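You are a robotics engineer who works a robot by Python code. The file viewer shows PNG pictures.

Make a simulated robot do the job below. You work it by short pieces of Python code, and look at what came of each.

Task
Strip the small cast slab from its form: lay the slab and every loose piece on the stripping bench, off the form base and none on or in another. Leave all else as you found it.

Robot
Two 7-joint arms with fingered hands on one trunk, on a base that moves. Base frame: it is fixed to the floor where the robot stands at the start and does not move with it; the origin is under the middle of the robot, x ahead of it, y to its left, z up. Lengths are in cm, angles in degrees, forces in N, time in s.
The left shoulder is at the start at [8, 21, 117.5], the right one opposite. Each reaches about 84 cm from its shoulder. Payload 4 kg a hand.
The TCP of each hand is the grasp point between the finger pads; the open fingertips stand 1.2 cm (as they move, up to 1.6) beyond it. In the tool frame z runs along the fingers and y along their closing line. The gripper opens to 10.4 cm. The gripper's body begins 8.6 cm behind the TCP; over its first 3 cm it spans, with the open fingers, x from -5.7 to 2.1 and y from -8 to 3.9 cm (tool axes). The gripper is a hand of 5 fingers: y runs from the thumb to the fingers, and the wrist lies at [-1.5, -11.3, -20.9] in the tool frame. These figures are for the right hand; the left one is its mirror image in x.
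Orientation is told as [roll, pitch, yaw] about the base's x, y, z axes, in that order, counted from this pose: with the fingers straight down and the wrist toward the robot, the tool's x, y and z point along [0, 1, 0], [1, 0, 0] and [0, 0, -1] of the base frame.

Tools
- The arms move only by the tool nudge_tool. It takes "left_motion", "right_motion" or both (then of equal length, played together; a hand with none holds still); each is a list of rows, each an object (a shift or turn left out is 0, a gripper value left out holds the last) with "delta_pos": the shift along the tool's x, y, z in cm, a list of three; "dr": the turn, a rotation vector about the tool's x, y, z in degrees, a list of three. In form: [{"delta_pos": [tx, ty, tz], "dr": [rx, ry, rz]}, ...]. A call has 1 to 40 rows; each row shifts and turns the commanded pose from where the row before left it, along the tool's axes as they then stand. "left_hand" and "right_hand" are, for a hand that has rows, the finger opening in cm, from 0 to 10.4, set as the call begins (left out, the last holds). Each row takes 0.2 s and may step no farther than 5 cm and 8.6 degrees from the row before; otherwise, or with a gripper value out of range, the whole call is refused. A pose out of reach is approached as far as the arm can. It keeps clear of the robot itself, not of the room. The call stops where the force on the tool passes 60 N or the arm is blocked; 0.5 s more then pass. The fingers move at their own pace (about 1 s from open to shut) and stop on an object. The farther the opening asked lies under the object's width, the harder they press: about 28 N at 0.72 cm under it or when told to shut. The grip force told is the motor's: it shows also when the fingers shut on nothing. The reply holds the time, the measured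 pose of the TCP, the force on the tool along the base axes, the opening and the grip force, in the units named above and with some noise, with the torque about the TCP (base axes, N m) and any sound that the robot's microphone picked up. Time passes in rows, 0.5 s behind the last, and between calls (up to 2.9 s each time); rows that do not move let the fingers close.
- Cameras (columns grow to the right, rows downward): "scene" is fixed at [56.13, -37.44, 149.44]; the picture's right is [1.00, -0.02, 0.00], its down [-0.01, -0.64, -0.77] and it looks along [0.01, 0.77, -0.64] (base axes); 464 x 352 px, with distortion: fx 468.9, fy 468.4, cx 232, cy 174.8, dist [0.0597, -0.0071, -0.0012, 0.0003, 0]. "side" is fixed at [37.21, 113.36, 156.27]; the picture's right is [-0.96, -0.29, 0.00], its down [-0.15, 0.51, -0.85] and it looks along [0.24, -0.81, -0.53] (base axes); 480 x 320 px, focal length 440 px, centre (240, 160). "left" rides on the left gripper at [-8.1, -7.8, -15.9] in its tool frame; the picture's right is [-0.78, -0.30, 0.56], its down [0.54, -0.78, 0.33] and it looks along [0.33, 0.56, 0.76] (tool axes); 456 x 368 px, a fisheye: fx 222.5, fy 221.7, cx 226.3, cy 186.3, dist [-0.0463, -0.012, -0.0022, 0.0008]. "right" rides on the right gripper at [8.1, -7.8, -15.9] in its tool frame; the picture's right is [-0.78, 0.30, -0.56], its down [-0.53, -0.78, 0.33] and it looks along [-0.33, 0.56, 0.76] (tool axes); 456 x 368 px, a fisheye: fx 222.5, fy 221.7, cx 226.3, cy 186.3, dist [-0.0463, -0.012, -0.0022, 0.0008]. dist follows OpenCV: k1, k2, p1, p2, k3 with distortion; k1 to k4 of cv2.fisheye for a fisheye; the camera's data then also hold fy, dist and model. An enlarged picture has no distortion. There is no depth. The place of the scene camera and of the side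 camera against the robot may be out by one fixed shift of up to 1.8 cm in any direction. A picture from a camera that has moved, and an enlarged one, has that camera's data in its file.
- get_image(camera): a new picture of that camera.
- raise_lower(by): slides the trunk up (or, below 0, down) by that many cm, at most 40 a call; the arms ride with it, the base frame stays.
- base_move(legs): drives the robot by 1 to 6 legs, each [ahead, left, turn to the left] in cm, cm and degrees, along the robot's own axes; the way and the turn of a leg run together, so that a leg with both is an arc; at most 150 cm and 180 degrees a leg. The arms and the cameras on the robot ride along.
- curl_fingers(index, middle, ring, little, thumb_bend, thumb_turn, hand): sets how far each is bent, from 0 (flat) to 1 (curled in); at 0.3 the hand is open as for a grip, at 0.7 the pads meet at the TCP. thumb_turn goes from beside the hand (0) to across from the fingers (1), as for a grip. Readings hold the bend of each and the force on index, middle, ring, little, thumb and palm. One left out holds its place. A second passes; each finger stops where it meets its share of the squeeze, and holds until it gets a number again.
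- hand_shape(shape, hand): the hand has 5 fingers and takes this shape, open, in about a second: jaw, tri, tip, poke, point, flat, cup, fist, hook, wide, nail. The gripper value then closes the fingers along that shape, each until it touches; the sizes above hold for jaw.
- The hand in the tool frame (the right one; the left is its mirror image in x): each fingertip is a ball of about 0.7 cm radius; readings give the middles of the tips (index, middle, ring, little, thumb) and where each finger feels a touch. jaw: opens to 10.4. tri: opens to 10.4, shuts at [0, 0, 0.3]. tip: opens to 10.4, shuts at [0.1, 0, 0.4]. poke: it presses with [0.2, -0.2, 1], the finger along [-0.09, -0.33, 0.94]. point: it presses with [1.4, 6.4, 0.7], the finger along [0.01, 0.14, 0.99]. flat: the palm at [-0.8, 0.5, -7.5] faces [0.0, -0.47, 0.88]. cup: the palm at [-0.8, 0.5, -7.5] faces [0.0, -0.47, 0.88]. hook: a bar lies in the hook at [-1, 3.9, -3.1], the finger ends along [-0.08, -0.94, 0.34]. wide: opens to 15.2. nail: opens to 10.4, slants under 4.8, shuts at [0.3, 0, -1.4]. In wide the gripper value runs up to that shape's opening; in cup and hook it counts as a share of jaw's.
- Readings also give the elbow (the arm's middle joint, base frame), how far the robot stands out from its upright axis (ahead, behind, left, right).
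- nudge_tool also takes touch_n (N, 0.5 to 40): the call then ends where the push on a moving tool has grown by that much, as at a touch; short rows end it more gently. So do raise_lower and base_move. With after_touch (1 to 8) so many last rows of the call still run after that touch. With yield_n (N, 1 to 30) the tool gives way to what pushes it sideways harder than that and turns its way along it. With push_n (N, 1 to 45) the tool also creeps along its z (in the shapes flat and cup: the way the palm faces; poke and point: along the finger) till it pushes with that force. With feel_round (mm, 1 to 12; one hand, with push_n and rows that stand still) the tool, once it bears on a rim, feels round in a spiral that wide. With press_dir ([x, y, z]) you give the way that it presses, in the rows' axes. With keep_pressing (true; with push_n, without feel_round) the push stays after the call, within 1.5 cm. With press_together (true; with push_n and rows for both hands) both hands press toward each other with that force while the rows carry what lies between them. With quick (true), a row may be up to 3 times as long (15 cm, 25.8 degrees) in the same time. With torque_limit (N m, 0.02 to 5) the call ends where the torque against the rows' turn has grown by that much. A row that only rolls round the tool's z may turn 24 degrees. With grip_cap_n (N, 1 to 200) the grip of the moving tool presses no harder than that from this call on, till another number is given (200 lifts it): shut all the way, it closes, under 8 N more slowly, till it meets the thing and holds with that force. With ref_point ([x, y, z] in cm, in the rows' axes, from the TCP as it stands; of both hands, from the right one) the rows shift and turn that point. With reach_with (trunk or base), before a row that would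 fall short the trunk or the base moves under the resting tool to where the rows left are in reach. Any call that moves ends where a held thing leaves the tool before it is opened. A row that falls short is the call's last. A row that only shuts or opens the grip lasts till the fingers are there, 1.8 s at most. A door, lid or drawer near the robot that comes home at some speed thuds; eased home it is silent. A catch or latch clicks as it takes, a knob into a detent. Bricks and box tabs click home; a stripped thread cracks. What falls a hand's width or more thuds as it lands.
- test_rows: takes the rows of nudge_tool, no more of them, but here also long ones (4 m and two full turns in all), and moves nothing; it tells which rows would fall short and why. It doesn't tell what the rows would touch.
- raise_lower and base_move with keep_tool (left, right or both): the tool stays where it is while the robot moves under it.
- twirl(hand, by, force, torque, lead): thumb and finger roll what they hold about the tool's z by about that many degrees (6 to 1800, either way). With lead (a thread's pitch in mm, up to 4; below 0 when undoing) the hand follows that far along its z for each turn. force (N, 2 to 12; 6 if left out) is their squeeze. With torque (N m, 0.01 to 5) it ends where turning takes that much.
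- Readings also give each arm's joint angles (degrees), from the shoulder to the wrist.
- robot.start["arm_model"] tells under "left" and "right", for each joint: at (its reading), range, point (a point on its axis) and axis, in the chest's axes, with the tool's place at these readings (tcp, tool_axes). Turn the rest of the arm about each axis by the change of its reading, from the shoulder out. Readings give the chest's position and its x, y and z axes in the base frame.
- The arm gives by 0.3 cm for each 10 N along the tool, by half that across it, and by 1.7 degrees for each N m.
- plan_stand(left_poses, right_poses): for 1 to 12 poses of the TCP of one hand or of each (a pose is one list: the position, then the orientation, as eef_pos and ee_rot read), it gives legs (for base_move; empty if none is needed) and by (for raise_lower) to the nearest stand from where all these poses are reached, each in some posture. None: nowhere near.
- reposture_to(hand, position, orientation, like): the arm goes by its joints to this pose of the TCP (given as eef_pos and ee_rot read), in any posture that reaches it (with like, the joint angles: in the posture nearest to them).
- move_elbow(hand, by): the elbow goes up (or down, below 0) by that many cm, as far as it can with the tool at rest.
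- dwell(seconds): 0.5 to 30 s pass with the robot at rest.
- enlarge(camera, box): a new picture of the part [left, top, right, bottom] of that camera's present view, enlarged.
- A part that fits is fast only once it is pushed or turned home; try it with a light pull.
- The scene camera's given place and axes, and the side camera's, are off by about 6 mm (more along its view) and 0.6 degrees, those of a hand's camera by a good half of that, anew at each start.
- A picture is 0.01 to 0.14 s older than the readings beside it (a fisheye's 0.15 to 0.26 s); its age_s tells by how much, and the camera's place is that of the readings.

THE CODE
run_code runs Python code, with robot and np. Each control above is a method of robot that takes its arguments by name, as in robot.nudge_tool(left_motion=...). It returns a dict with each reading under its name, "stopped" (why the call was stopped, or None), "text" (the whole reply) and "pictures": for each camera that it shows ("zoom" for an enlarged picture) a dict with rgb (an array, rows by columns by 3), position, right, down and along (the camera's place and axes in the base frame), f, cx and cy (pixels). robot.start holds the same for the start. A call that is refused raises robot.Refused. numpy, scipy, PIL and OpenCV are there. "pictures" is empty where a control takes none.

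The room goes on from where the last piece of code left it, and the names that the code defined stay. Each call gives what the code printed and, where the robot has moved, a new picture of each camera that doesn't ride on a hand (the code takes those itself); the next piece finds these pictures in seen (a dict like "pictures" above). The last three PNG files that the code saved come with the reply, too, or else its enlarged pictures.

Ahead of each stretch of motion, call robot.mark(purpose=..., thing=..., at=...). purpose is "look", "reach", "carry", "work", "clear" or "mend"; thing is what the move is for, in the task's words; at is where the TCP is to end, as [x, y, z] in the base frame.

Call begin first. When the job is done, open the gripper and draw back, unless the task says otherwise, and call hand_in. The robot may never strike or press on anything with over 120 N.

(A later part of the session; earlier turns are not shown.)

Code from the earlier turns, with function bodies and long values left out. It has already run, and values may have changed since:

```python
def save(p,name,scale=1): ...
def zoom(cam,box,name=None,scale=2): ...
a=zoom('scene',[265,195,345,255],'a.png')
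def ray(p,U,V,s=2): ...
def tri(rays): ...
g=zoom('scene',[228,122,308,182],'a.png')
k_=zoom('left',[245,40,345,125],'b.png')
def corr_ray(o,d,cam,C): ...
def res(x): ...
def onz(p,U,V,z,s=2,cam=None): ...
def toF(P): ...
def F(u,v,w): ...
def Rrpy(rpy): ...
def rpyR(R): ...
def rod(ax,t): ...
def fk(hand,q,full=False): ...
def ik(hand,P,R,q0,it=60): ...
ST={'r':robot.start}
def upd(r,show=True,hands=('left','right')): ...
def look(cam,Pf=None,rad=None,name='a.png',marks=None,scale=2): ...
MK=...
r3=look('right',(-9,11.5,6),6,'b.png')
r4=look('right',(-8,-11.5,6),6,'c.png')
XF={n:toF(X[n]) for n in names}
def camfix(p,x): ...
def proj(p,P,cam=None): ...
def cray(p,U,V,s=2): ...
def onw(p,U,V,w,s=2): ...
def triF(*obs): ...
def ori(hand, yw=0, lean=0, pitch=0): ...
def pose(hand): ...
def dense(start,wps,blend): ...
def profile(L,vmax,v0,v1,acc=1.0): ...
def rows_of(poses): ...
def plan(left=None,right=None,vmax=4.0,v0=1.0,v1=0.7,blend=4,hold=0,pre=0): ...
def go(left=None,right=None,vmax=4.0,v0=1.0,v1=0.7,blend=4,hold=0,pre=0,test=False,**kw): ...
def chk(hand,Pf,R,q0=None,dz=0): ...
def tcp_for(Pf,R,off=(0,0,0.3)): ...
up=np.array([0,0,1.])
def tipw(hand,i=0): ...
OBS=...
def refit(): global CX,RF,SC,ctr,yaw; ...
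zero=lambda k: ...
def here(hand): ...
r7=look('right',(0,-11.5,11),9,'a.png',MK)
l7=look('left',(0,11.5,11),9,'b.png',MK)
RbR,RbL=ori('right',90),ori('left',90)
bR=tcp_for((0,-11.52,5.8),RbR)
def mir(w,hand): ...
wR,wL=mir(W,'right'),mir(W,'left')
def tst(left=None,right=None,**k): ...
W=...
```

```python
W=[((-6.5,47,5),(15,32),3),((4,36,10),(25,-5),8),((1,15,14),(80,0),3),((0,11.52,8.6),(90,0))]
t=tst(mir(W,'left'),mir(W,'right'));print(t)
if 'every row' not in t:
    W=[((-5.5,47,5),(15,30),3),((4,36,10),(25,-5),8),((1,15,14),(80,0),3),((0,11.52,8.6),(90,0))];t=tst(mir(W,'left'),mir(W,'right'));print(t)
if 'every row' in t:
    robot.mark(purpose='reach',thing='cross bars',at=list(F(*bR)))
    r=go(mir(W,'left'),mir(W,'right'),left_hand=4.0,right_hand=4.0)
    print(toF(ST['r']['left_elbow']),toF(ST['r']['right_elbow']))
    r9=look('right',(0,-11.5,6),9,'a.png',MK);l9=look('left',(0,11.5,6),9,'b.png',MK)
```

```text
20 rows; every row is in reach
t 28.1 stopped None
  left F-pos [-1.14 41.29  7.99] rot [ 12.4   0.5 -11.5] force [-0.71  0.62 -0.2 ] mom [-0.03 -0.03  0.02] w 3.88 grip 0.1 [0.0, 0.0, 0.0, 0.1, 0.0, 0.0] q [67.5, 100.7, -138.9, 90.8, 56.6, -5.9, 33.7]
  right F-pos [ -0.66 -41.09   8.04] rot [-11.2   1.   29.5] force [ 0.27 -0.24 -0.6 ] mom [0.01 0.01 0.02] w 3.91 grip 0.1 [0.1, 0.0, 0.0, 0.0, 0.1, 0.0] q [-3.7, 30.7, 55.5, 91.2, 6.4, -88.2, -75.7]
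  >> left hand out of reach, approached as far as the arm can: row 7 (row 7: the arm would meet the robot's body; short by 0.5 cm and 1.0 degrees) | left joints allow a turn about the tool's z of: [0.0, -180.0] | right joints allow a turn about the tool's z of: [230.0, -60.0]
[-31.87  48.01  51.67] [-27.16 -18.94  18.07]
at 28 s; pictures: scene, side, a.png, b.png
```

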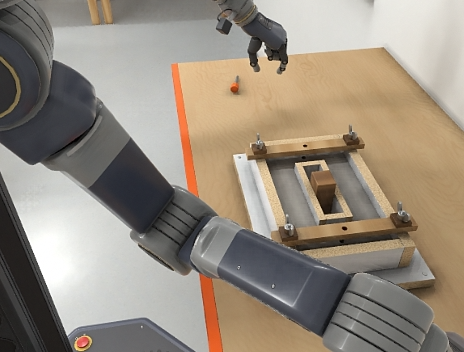

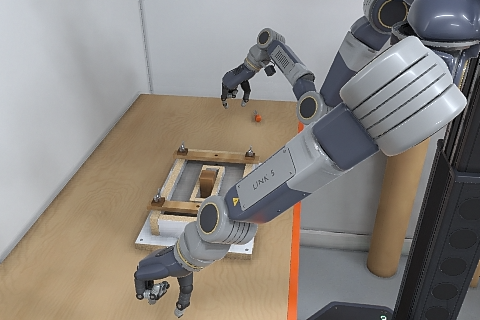

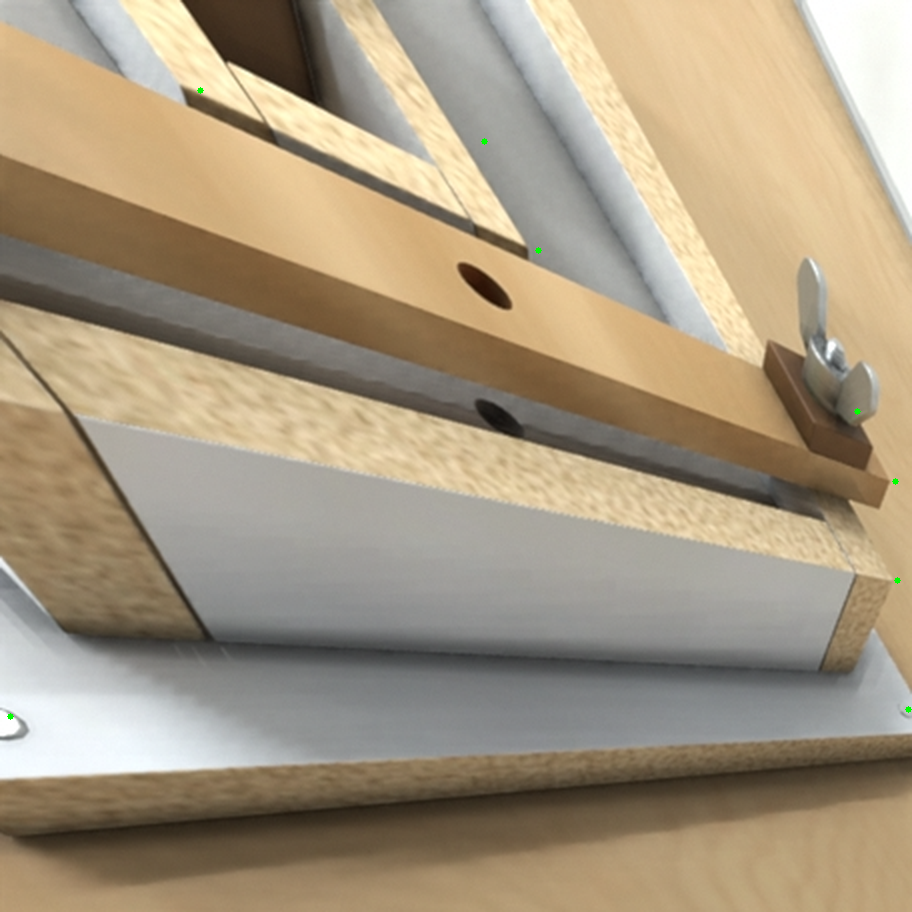

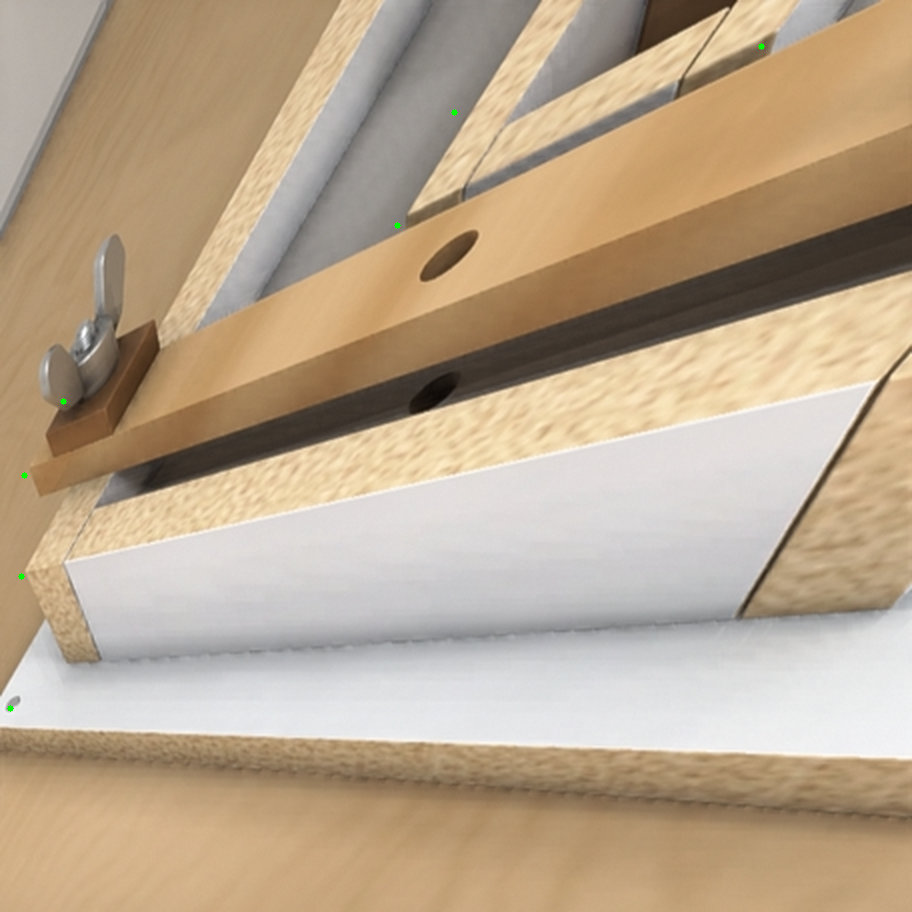

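```python
for W in [[((1,15,14),(80,0),5),((0,11.52,8.6),(90,0))],[((2,30,12),(60,0),8),((0,14,13),(90,0),3),((0,11.52,8.6),(90,0))],[((2,28,12),(25,5),8),((0,14,13),(80,0),3),((0,11.52,8.6),(90,0))]]:
    print(tst(mir(W,'left'),mir(W,'right')))
def simj(hand,q1,n=12):
    r=ST['r'];cp=np.array(r['chest position']);A=np.array(r['chest axes']).T;q0=np.array(r[hand+'_joint angles'])
    for t in np.linspace(0,1,n):
        p,R,pts,_=fk(hand,q0+t*(q1-q0),True);print(toF(cp+A@p).round(1),toF(cp+A@pts[3]).round())
for q0 in ([20,40,-40,90,60,-80,60],[40,50,-70,90,40,-80,80],[0,40,-20,80,0,-80,90]):
    print(chk('left',(0,11.52,12),RbL,q0))
```

```text
13 rows; every row is in reach
14 rows; every row is in reach
16 rows; every row is in reach
(array([ 41.34,  60.05, -75.88,  76.86,  89.99, -77.04, -62.48]), np.float64(4.701374787897654e-05), np.float64(37.957413335811566), array([-23.51,  39.13,  29.1 ]))
(array([ 41.58,  60.88, -77.08,  76.86,  91.07, -76.19, -62.49]), np.float64(3.4194015864120505e-07), np.float64(38.81480398146968), array([-23.41,  39.37,  29.51]))
(array([ 41.15,  59.41, -74.97,  76.85,  89.17, -77.7 , -62.49]), np.float64(0.0001536621980388229), np.float64(37.30449291195585), array([-23.58,  38.94,  28.79]))
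at 28 s; pictures: scene, side
```

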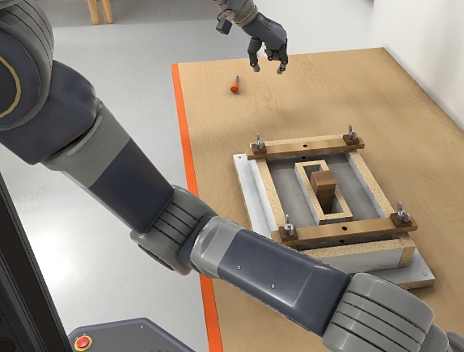

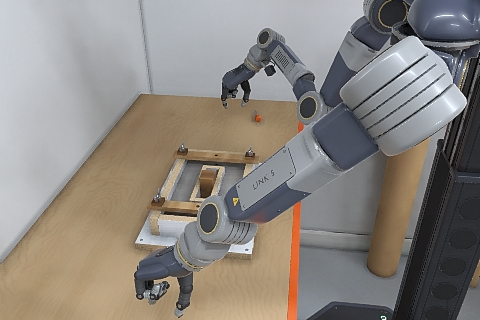

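```python
W=[((2,30,12),(60,0),8),((0,14,13),(90,0),3),((0,11.52,8.6),(90,0))]
r=go(mir(W,'left'),mir(W,'right'))
print(toF(ST['r']['left_elbow']),toF(ST['r']['right_elbow']))
r9=look('right',(0,-11.5,6),9,'a.png',MK);l9=look('left',(0,11.5,6),9,'b.png',MK)
```

```text
t 34.1 stopped None
  left F-pos [-0.19 11.55  8.29] rot [  0.2  -0.1 -81.4] force [ 0.07 -0.21 -0.4 ] mom [0.01 0.02 0.02] w 3.88 grip 0.1 [0.1, 0.0, 0.1, 0.0, 0.0, 0.0] q [40.6, 52.4, -71.6, 74.8, 82.5, -78.5, -66.7]
  right F-pos [ -0.1  -11.53   8.57] rot [-0.2 -0.1 98.4] force [-0.22 -0.78  0.3 ] mom [-0.02 -0.01 -0.01] w 3.91 grip 0.0 [0.0, 0.0, 0.0, 0.0, 0.0, 0.1] q [-7.2, 33.4, 14.7, 75.9, 30.7, -108.4, -84.5]
  >> left joints allow a turn about the tool's z of: [120.0, -150.0] | right joints allow a turn about the tool's z of: [260.0, -120.0]
[-25.05  37.15  25.71] [-27.04 -19.12  18.41]
at 34 s; pictures: scene, side, a.png, b.png
```

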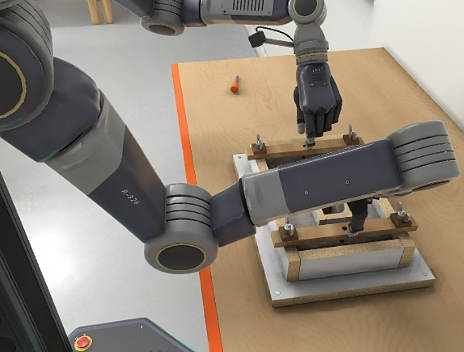

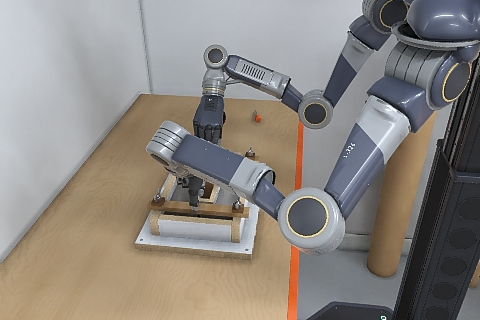

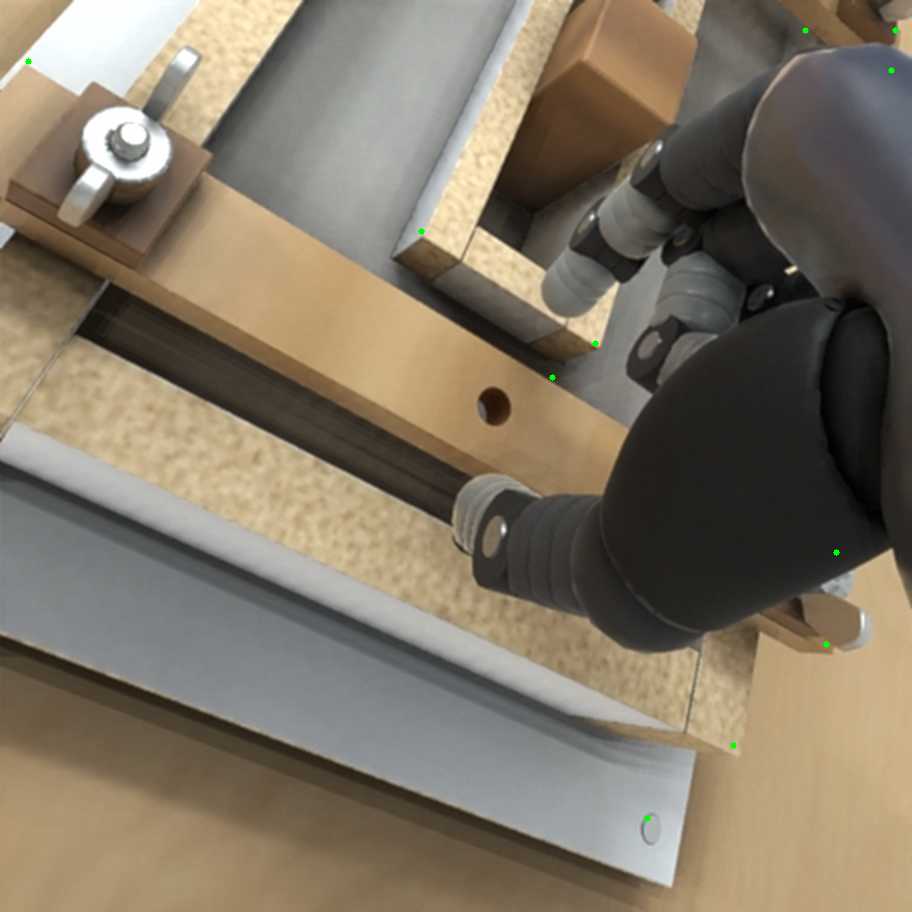

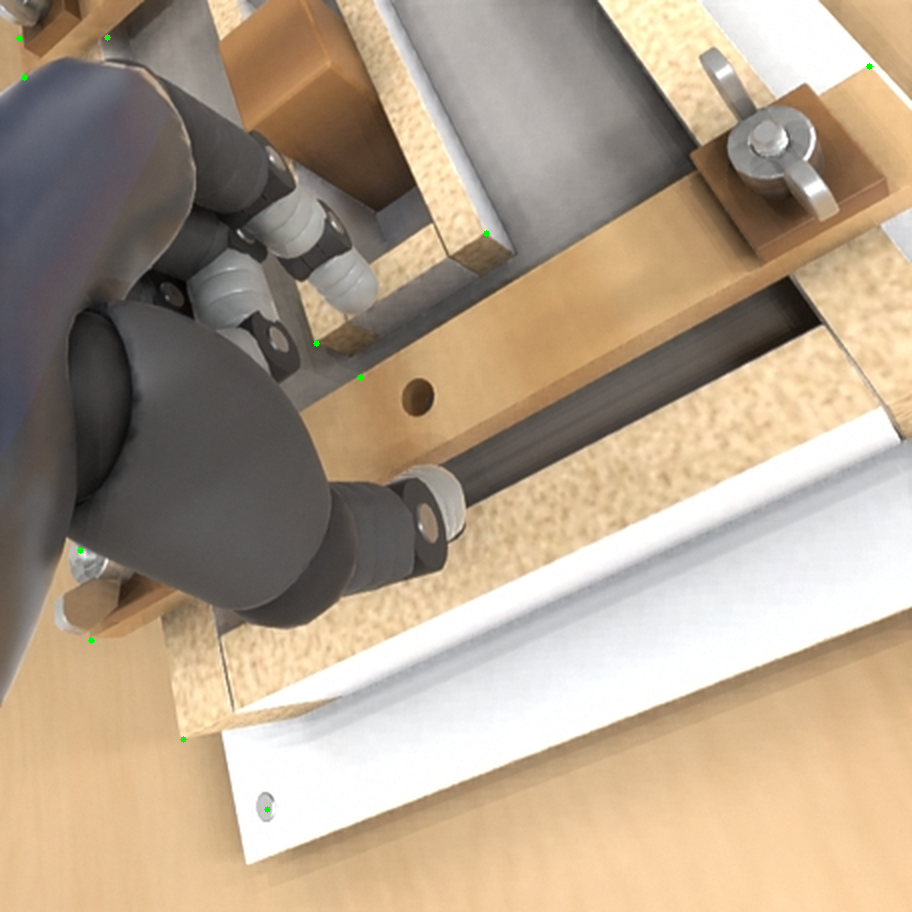

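```python
OBS+=[(r9,XF['C_nr'],421,236),(r9,XF['C_fr'],600,347),(r9,XF['S2'],651,828),(r9,XF['LF_tor'],740,754),(r9,XF['R_nl'],26,66),(r9,XF['Bfr'],672,887),(r9,(0,-11.52,6.24),494,406),
      (l9,XF['C_nl'],487,235),(l9,XF['C_fl'],316,342),(l9,XF['S4'],265,806),(l9,XF['LF_tol'],181,737),(l9,XF['L_nr'],868,66),(l9,XF['Bfl'],247,864),(l9,(0,11.52,6.24),418,397)]
refit()
RbR,RbL=ori('right',90),ori('left',90)
bR=tcp_for((0,-11.52,5.85),RbR,(0,0,.35));bL=tcp_for((0,11.52,5.85),RbL,(0,0,.35))
print(here('right'),here('left'))
r=go([(bL,RbL)],[(bR,RbR)],vmax=0.7,v0=.7,v1=.4,touch_n=4)
```

```text
ctr [72.51 26.21 86.94] yaw 8.77 scale 1.0 cost 41.6
[[-0.5   0.11  0.01 -0.01 -0.43 -0.3 ]
 [-0.33 -0.17  0.08 -0.11 -0.2   0.33]
 [-0.39 -0.1  -0.06 -0.08  0.21 -0.2 ]
 [-0.13  0.17  0.24  0.08 -0.26  0.1 ]] [-0.13 -0.88  0.01]
sd [0.06 0.06 0.12 0.14 0.  ]
[('scene', (np.float64(56.0), np.float64(-37.0), np.float64(149.0))), ('left', (np.float64(30.0), np.float64(24.0), np.float64(126.0))), ('side', (np.float64(37.0), np.float64(113.0), np.float64(156.0))), ('right', (np.float64(37.0), np.float64(3.0), np.float64(118.0))), ('right', (np.float64(60.0), np.float64(27.0), np.float64(131.0))), ('right', (np.float64(67.0), np.float64(11.0), np.float64(116.0))), ('left', (np.float64(63.0), np.float64(39.0), np.float64(116.0))), ('right', (np.float64(67.0), np.float64(6.0), np.float64(111.0))), ('left', (np.float64(61.0), np.float64(44.0), np.float64(111.0)))] [[-0.01 -0.   -0.  ]
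 [-0.07  0.07 -0.09]
 [ 0.19 -0.04  0.05]
 [ 0.1  -0.12 -0.03]
 [-0.01  0.02  0.05]
 [ 0.02 -0.01 -0.01]
 [ 0.01 -0.1   0.02]
 [-0.05  0.04 -0.07]
 [ 0.02  0.03  0.01]]
[ -0.18 -11.5    8.56] [-0.25 11.58  8.28]
t 35.6 stopped None
  left F-pos [ 0.07 11.56  6.27] rot [ -0.2   0.  -81.2] force [ 0.27  0.46 -0.1 ] mom [ 0.03  0.01 -0.01] w 3.88 grip 0.1 [0.1, 0.0, 0.0, 0.0, 0.1, 0.1] q [39.5, 51.0, -71.8, 71.4, 81.9, -77.1, -69.0]
  right F-pos [  0.13 -11.49   6.14] rot [-0.2 -0.1 99. ] force [-0.43 -0.14  0.  ] mom [-0.03  0.01 -0.03] w 3.91 grip 0.0 [0.1, 0.0, 0.0, 0.1, 0.0, 0.0] q [-6.9, 32.3, 14.3, 72.7, 30.5, -105.1, -87.2]
  >> left joints allow a turn about the tool's z of: [110.0, -160.0] | right joints allow a turn about the tool's z of: [260.0, -120.0]
at 36 s; pictures: scene, side
```

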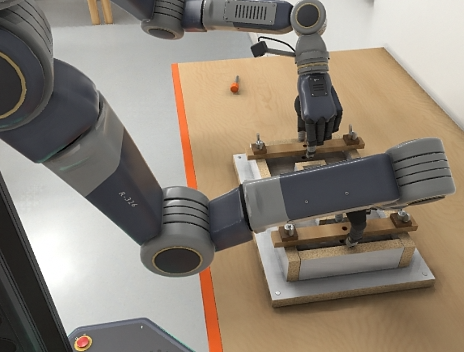

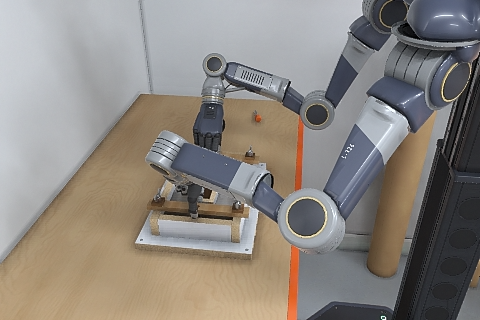

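```python
r=upd(robot.nudge_tool(left_motion=[{'delta_pos':[0,0,0.2]}]+zero(5),right_motion=[{'delta_pos':[0,0,0.07]}]+zero(5),left_hand=0.0,right_hand=0.0))
print(r['right_fingertips'],r['left_fingertips'])
if min(r['left_width'],r['right_width'])>1.2:
    robot.mark(purpose='work',thing='cross bars',at=list(F(*(here('right')+2*up))))
    r=go([(here('left')+2*up,)],[(here('right')+2*up,)],vmax=0.3,v0=.2,v1=.3,touch_n=12)
    print(r['right_fingertips'],r['left_fingertips'])
r10=look('right',(-4,-11.5,6),9,'a.png',MK);l10=look('left',(-4,11.5,6),9,'b.png',MK);s10=look('scene',(0,-11.5,5),14,'c.png')
```

```text
t 37.3 stopped None
  left F-pos [ 0.15 11.6   6.02] rot [ -0.3  -0.2 -81.1] force [1.09 1.15 0.6 ] mom [0.02 0.01 0.08] w 1.9 grip 27.8 [26.6, 0.0, 0.0, 0.1, 27.7, 0.0] q [39.4, 50.8, -71.7, 71.1, 81.8, -76.9, -69.2]
  right F-pos [  0.2  -11.48   6.28] rot [-0.3 -0.1 99. ] force [-0.05 -2.32  2.  ] mom [ 0.05 -0.03 -0.01] w 0.99 grip 0.2 [0.0, 0.0, 0.0, 0.0, 0.1, 0.0] q [-6.7, 32.4, 14.3, 72.5, 30.5, -105.0, -87.3]
  >> left joints allow a turn about the tool's z of: [110.0, -160.0] | right joints allow a turn about the tool's z of: [260.0, -110.0]
[[0.21, 2.15, 0.64], [-0.86, -0.6, -4.97], [-2.43, -0.65, -5.5], [-3.66, -0.81, -6.25], [0.02, -1.95, 0.44]] [[-0.18, 1.77, 0.36], [0.79, -0.17, -5.21], [2.44, -0.7, -6.13], [3.69, -0.68, -6.74], [-0.01, -1.71, 0.25]]
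at 37 s; pictures: scene, side, a.png, b.png, c.png
```

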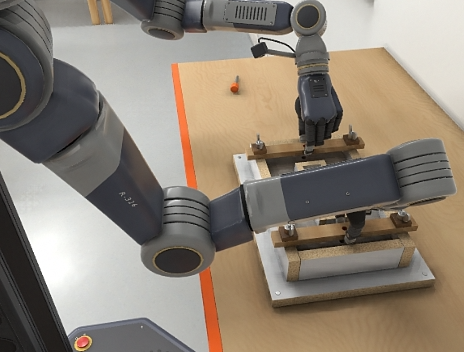

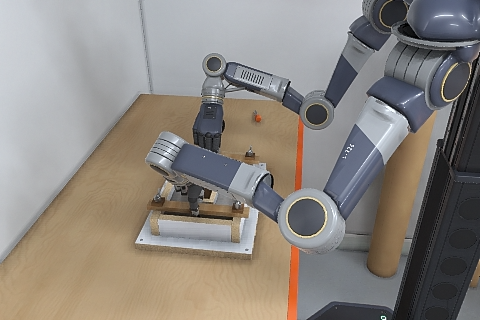

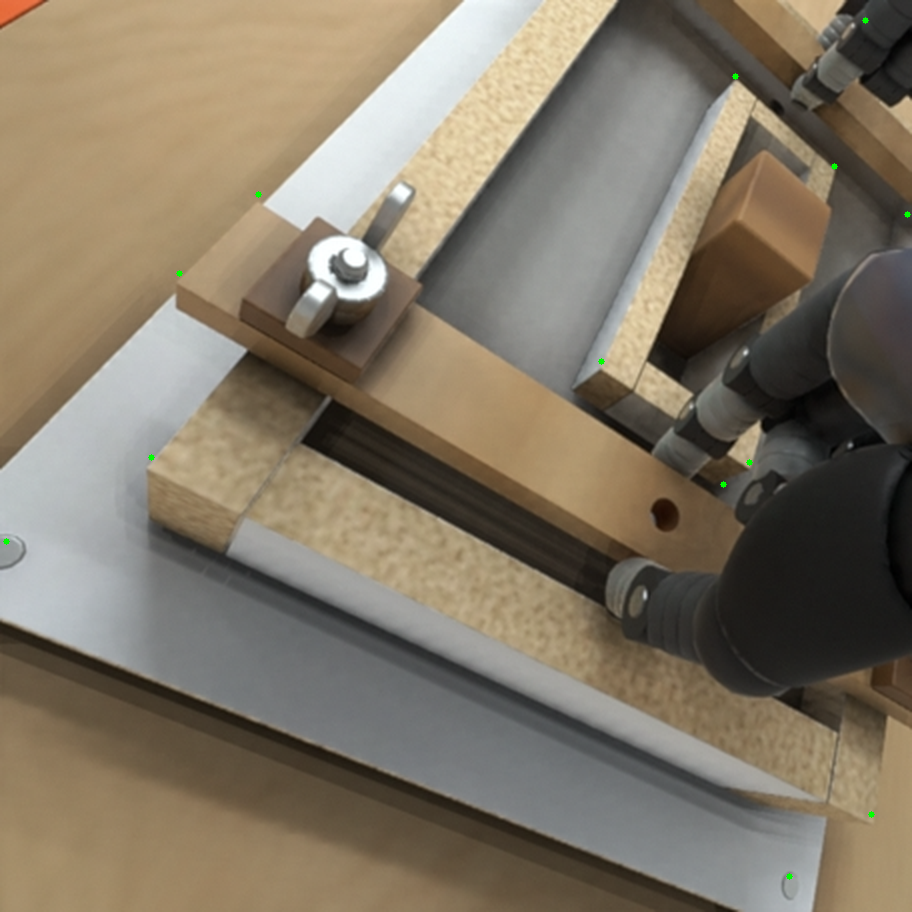

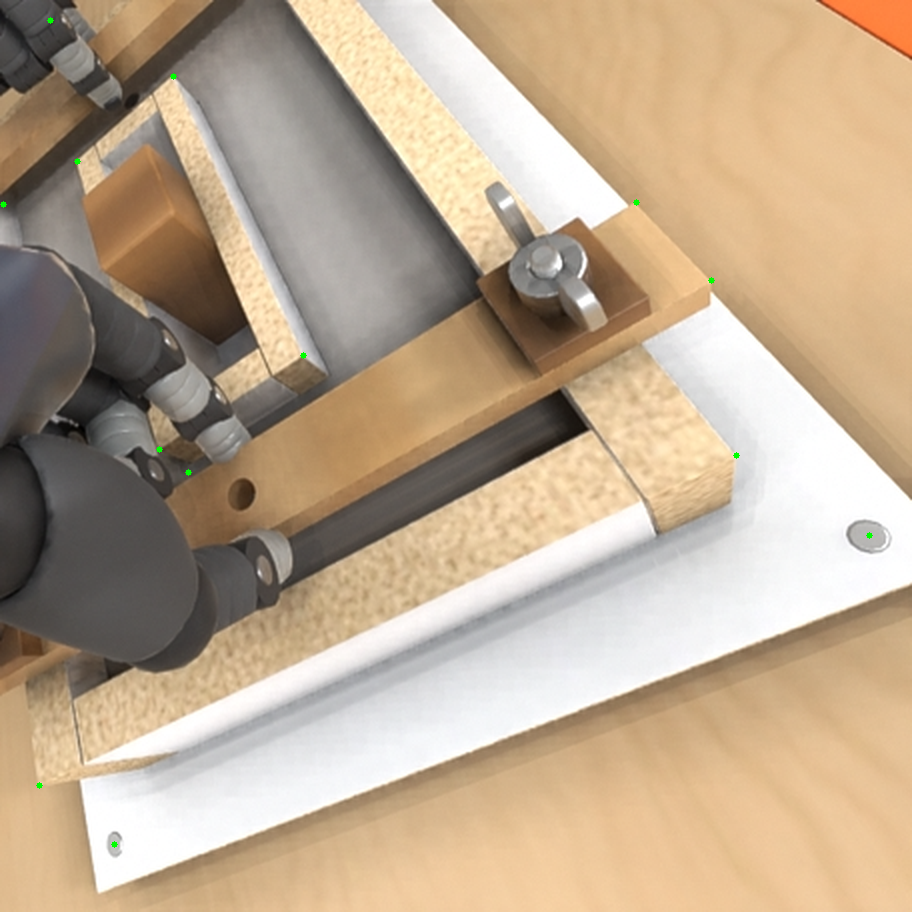

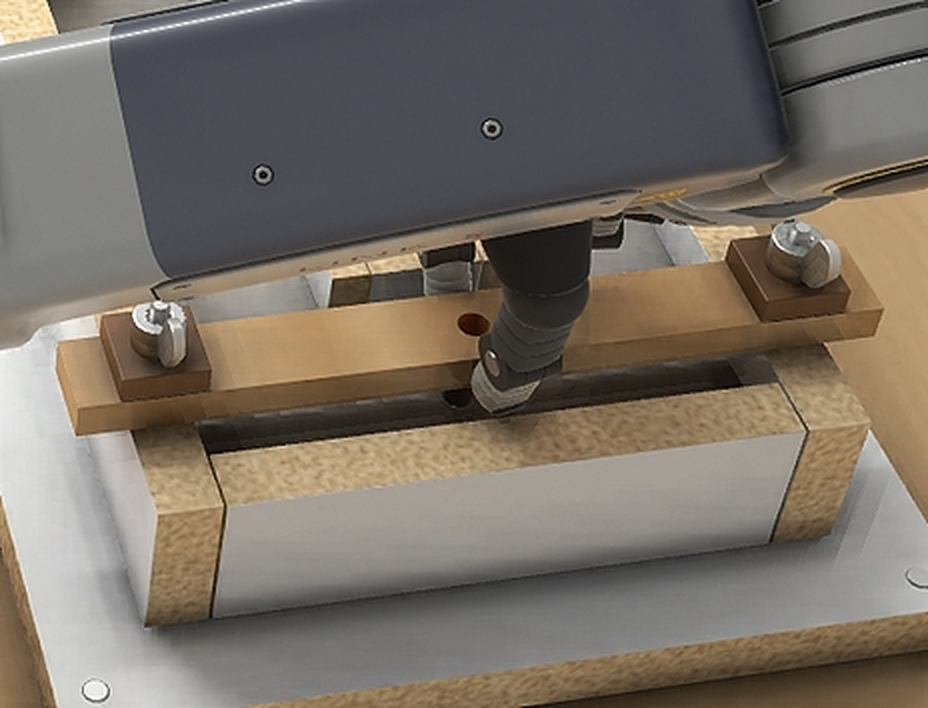

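```python
r=robot.get_image(camera='right');print(r['text'])
r10=look('right',(0,-11.5,6),4,'a.png');s10=look('scene',(0,-12,6),5,'b.png');s11=look('side',(0,-11,6),7,'c.png')
```

```text
taken
at 37 s; pictures: a.png, b.png, c.png
```

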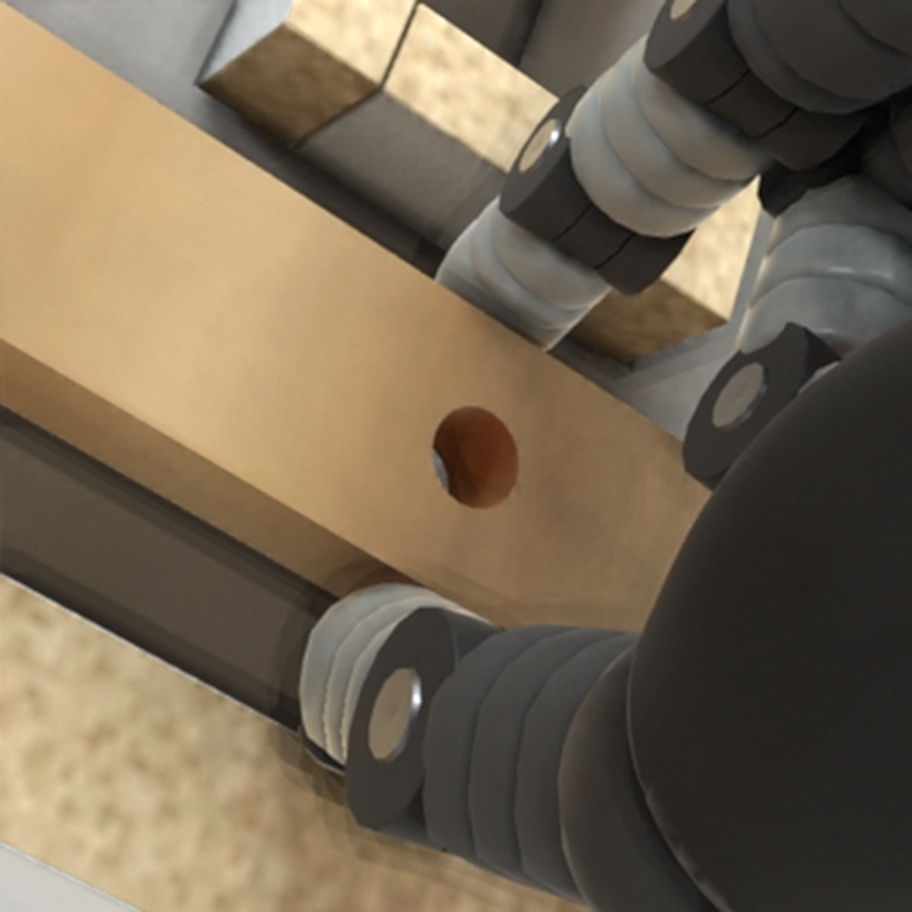

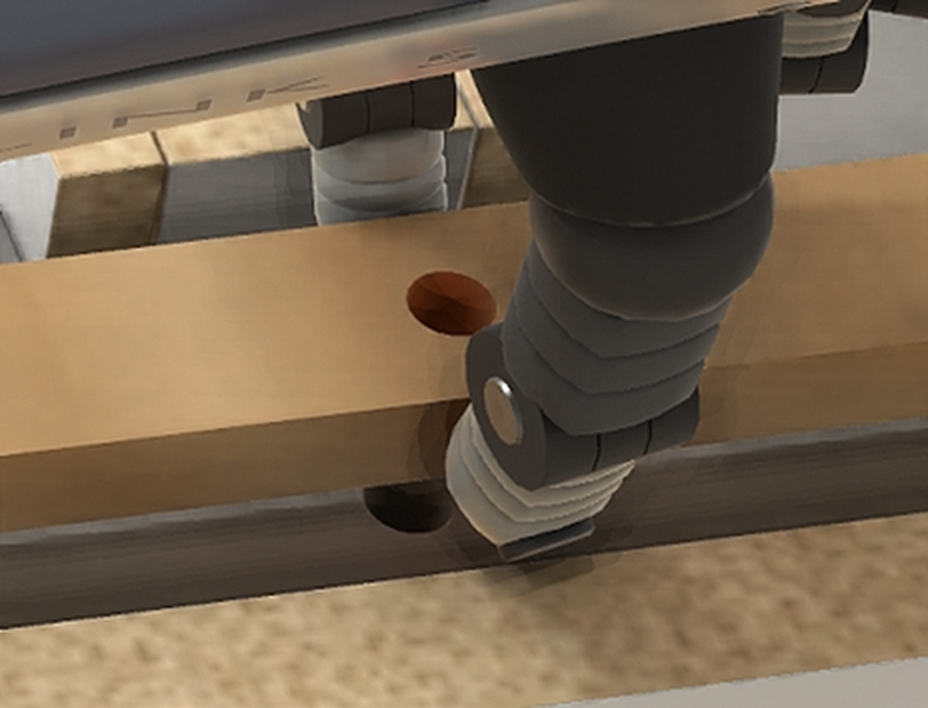

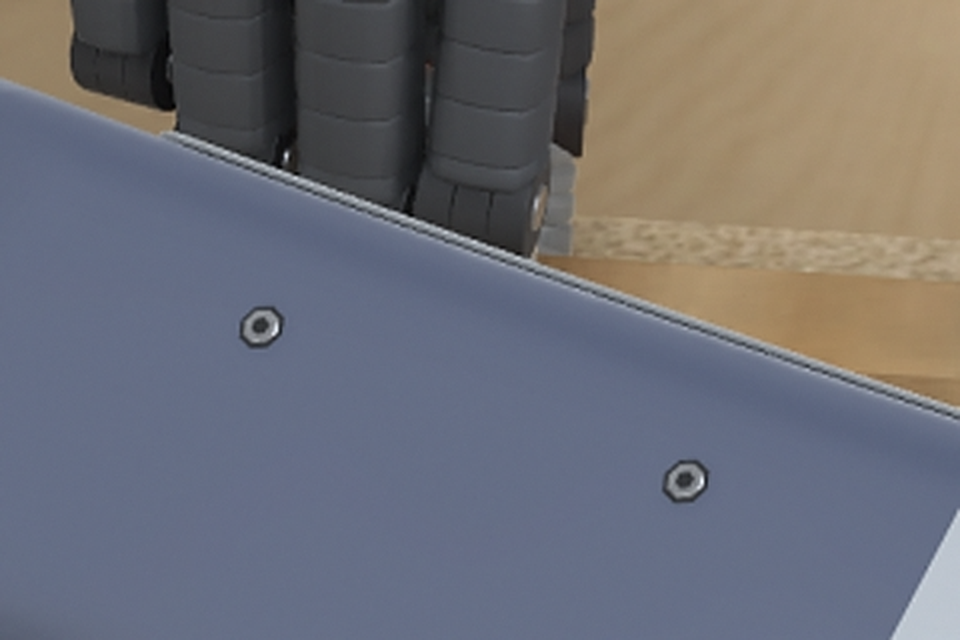

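```python
r=upd(robot.nudge_tool(right_motion=zero(1),right_hand=0.0));print(r['right_fingertips'],r['right_bend'],r['left_bend'])
```

```text
t 38.0 stopped None
  left F-pos [ 0.14 11.59  6.02] rot [ -0.3  -0.2 -81.1] force [1.25 0.21 0.1 ] mom [-0.01  0.    0.07] w 1.87 grip 28.0 [27.1, 0.0, 0.0, 0.0, 27.6, 0.0] q [39.3, 50.9, -71.7, 71.0, 81.8, -76.8, -69.2]
  right F-pos [  0.06 -11.39   6.25] rot [-0.3  0.  99. ] force [-1.28 -0.41  4.1 ] mom [-0.07 -0.01 -0.03] w 0.0 grip 0.0 [0.1, 0.0, 0.0, 0.0, 0.1, 0.0] q [-6.9, 32.4, 14.2, 72.6, 30.5, -105.1, -87.2]
  >> right joints allow a turn about the tool's z of: [260.0, -110.0]
[[0.02, 1.92, 0.69], [-0.8, -0.6, -4.79], [-2.43, -0.65, -5.5], [-3.66, -0.81, -6.25], [-0.18, -1.99, 0.47]] [0.56, 0.94, 0.95, 0.96, 0.68, 1.0] [0.62, 0.98, 1.0, 1.0, 0.62, 1.0]
at 38 s; pictures: scene, side
```

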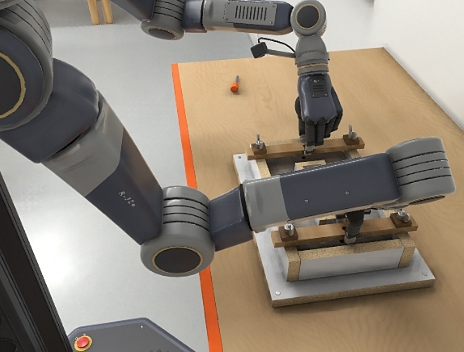

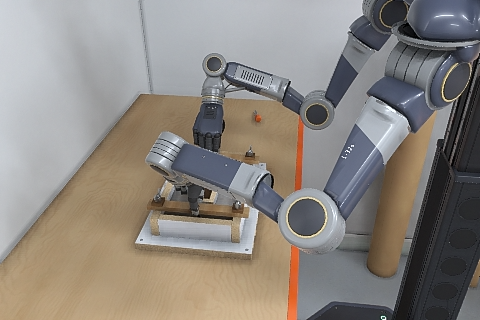

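```python
robot.mark(purpose='work',thing='left cross bar',at=list(F(*(here('left')+2*up))))
r=go([(here('left')+2*up,)],None,vmax=0.3,v0=.2,v1=.3,touch_n=12)
print(r['left_fingertips'])
l10=look('left',(-4,11.5,6),9,'b.png',MK);s10=look('scene',(0,11.5,6),14,'c.png')
```

```text
t 39.3 stopped stopped in row 4 (left hand): the force on the tool changed by as much as was asked; the commanded pose now lies on the row's line, as far along as the tool got
  left F-pos [ 0.2  11.56  6.06] rot [ -0.3  -0.2 -81.1] force [-1.25 -0.21 -3.9 ] mom [-0.04  0.01 -0.02] w 1.79 grip 28.2 [26.1, 0.0, 0.1, 0.0, 26.5, 0.0] q [39.4, 50.7, -71.5, 71.3, 81.6, -77.1, -69.1]
  >> left joints allow a turn about the tool's z of: [110.0, -160.0] | stopped in row 4 (left hand): the force on the tool changed by as much as was asked; the commanded pose now lies on the row's line, as far along as the tool got
[[-0.18, 1.77, 0.36], [0.81, 0.0, -5.62], [2.38, -0.45, -6.64], [3.79, -0.51, -7.12], [-0.1, -1.75, 0.24]]
at 39 s; pictures: scene, side, b.png, c.png
```

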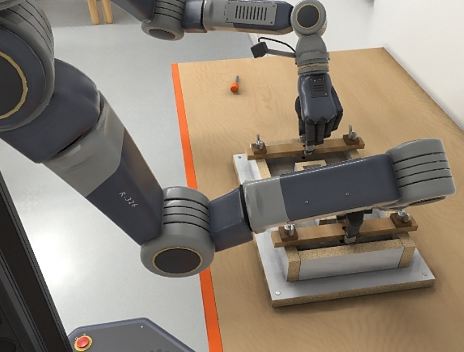

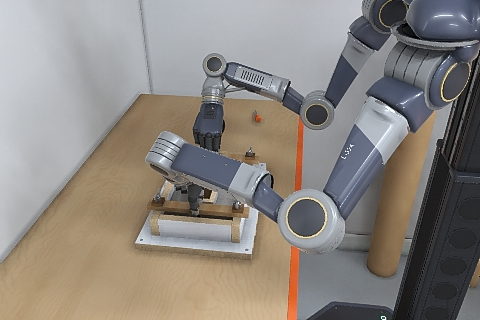

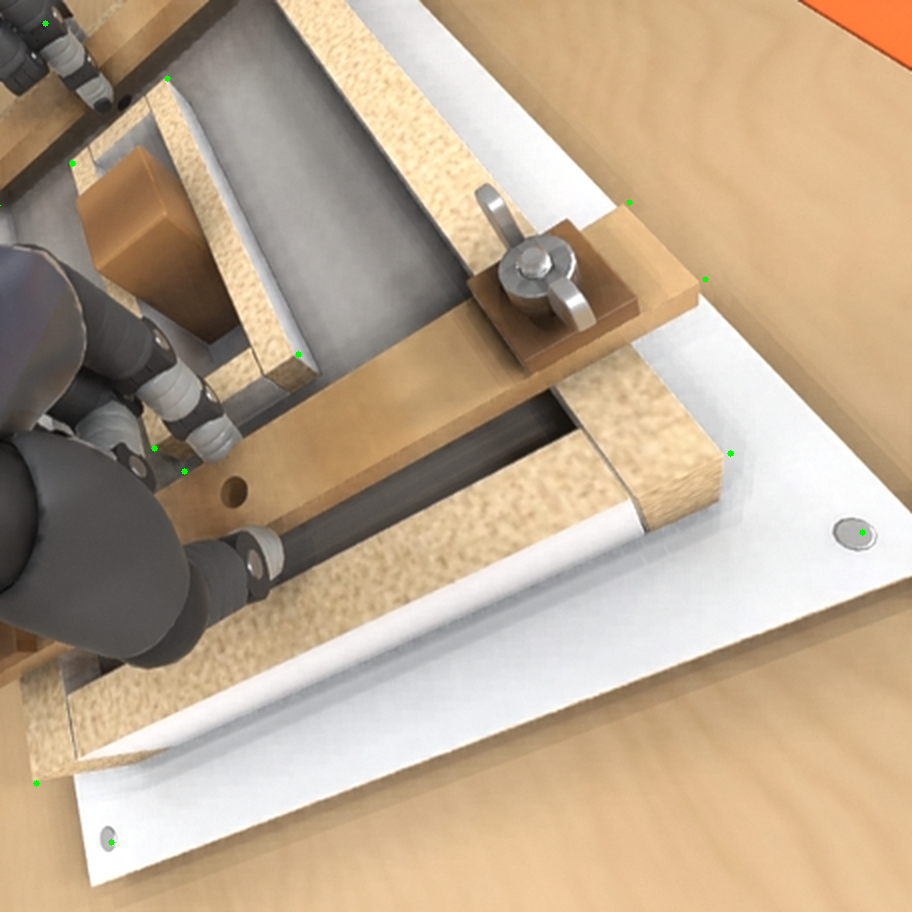

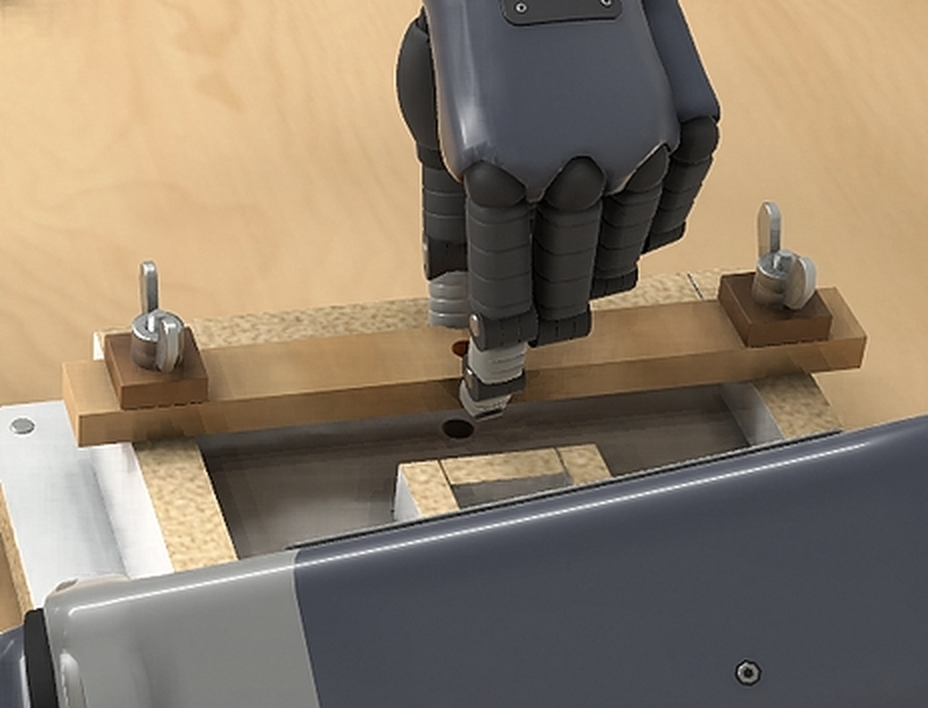

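```python
print('hub top',triF((r9,126,150),(a,277,372),(r4,541,521),(r7,168,786),(k_,395,518)))
print('stud top',triF((r9,131,135),(a,281,350),(r4,545,522),(r7,163,783),(k_,394,508)))
print('L hub top',triF((l9,772,148),(g,363,243),(r3,547,405),(l7,729,773)),'stud',triF((l9,767,135),(g,364,221),(r3,544,402),(l7,733,771)))
n1=look('scene',(-9.5,11.5,8),3.5,'a.png');n2=look('scene',(9.5,11.5,8),3.5,'b.png');n3=look('right',(-9.5,-11.5,8),3,'c.png')
```

```text
hub top (array([ -9.51, -11.55,   8.25]), [0.14, 0.02, 0.01, 0.12, 0.04])
stud top (array([ -9.53, -11.51,   8.64]), [0.08, 0.05, 0.05, 0.1, 0.06])
L hub top (array([-9.5 , 11.54,  8.13]), [0.05, 0.03, 0.04, 0.03]) stud (array([-9.51, 11.52,  8.6 ]), [0.03, 0.03, 0.06, 0.02])
at 39 s; pictures: a.png, b.png, c.png
```

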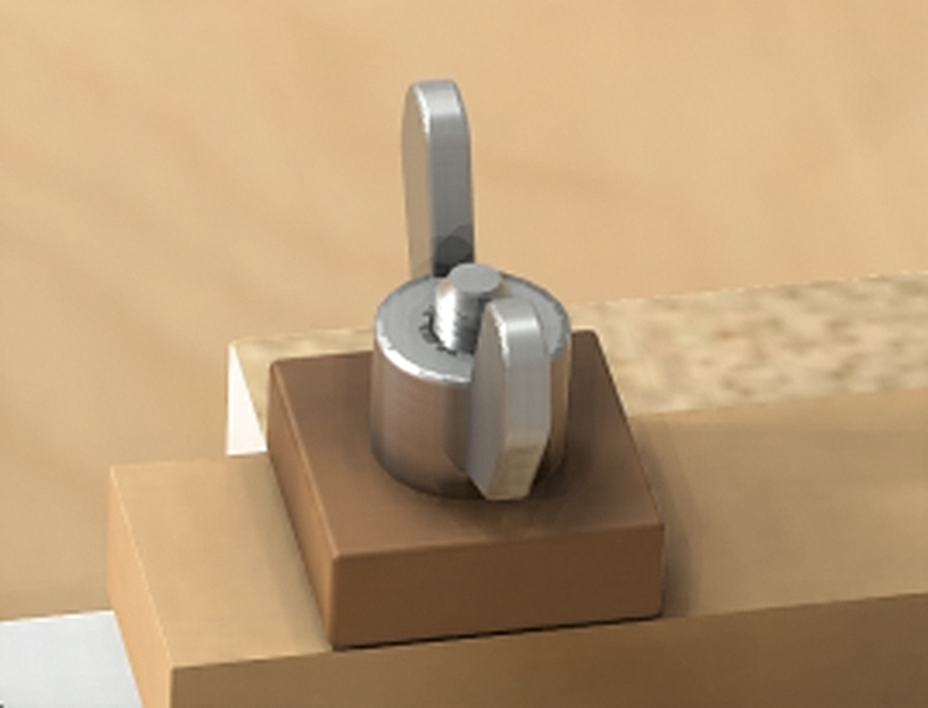

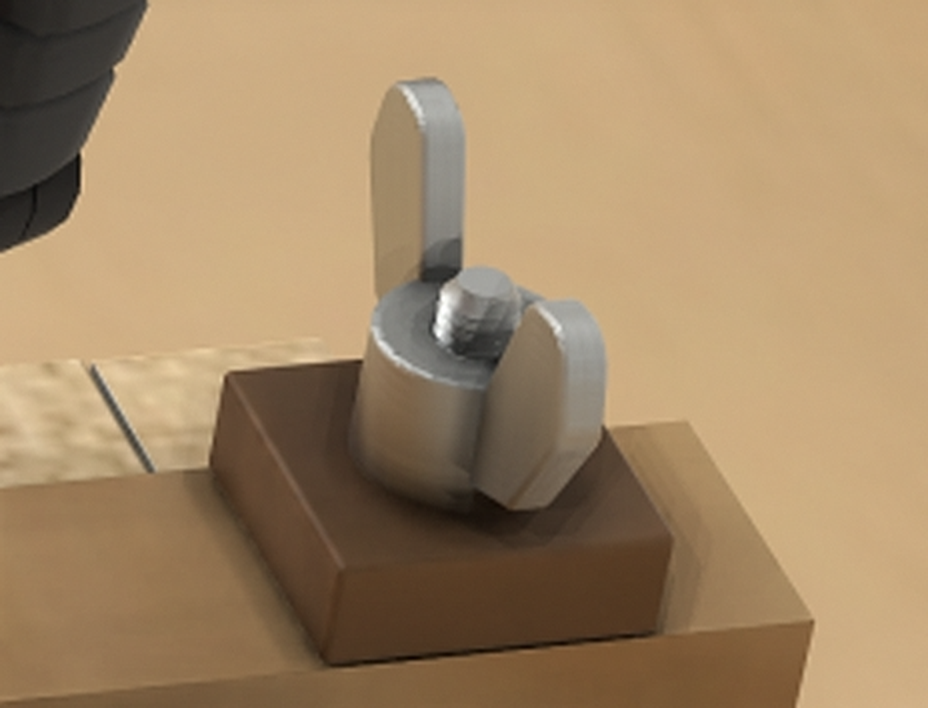

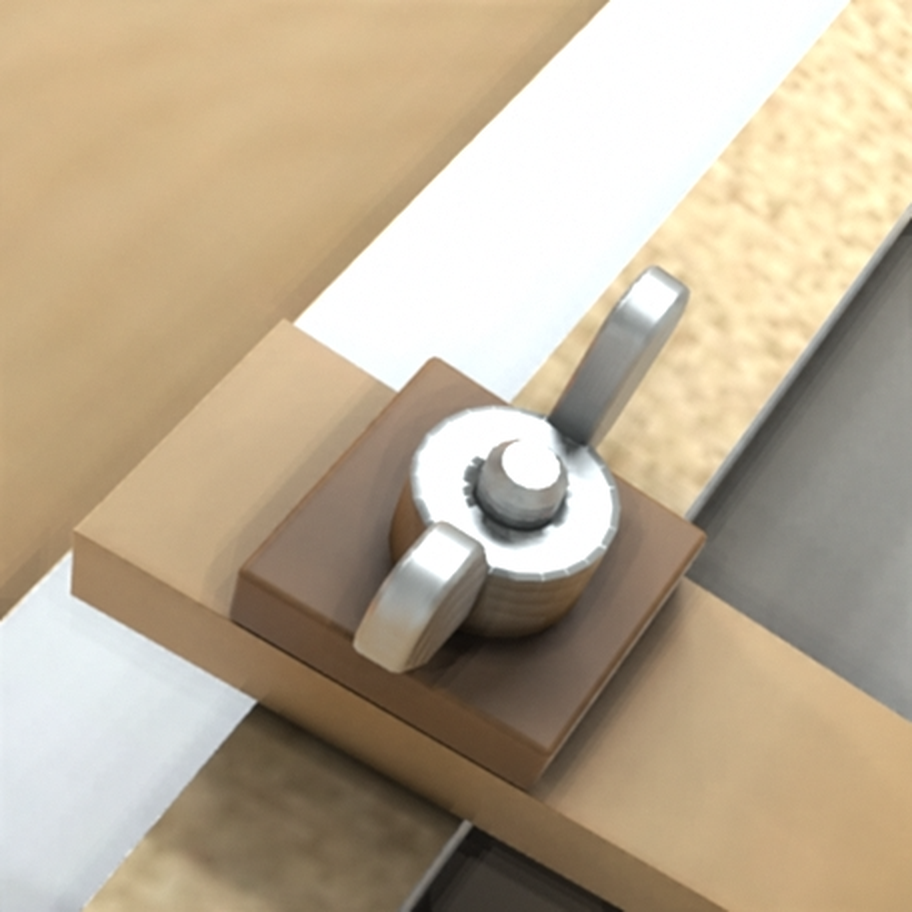

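```python
RnR,RnL=ori('right',38),ori('left',142)
nR=tcp_for((-9.5,-11.52,8.15),RnR,(0,0,.35));nL=tcp_for((-9.5,11.52,8.15),RnL,(0,0,.35))
wR=[(here('right')+[-1,0,5],ori('right',85),3),(nR+[0,0,4.5],RnR,2),(nR+2.2*up,RnR)]
wL=[(here('left')+[-1,0,5],ori('left',95),3),(nL+[0,0,4.5],RnL,2),(nL+2.2*up,RnL)]
t=tst(wL,wR,pre=2,vmax=3);print(t)
if 'every row' in t:
    robot.mark(purpose='reach',thing='near wing nuts',at=list(F(*nR)))
    r=go(wL,wR,pre=2,vmax=3,left_hand=3.2,right_hand=3.2)
    print(r['right_fingertips'],r['left_fingertips'])
    NM=MK+[(su*9.5,sv*11.52,8.62) for su in(-1,1) for sv in(-1,1)]
    r11=look('right',(-9.5,-11.5,8),5,'a.png',NM);l11=look('left',(-9.5,11.5,8),5,'b.png',NM)
```

```text
16 rows; every row is in reach
t 44.4 stopped None
  left F-pos [-9.54 11.77 10.88] rot [  -0.1    0.4 -133.2] force [0.02 0.1  0.3 ] mom [ 0.02 -0.02  0.  ] w 3.04 grip 0.0 [0.1, 0.1, 0.1, 0.0, 0.1, 0.0] q [36.5, 59.2, -79.0, 79.6, 93.9, -101.1, -98.4]
  right F-pos [ -9.79 -11.59  10.58] rot [ 0.   0.1 47.2] force [ 0.   0.  -0.1] mom [-0.   -0.01  0.01] w 2.96 grip 0.0 [0.0, 0.1, 0.0, 0.0, 0.0, 0.0] q [-20.7, 1.7, 17.2, 119.3, 19.4, -89.3, -29.3]
  >> left joints allow a turn about the tool's z of: [100.0, -180.0] | right joints allow a turn about the tool's z of: [240.0, -50.0] | heard: pop
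[[0.01, 2.28, 0.45], [-0.87, -0.45, -4.7], [-2.45, -0.7, -5.54], [-3.61, -0.7, -6.23], [-0.11, -2.39, 0.33]] [[0.04, 2.46, 0.49], [0.94, -0.28, -4.81], [2.53, -0.73, -5.51], [3.63, -0.88, -6.15], [0.06, -2.47, 0.27]]
at 44 s; pictures: scene, side, a.png, b.png
```

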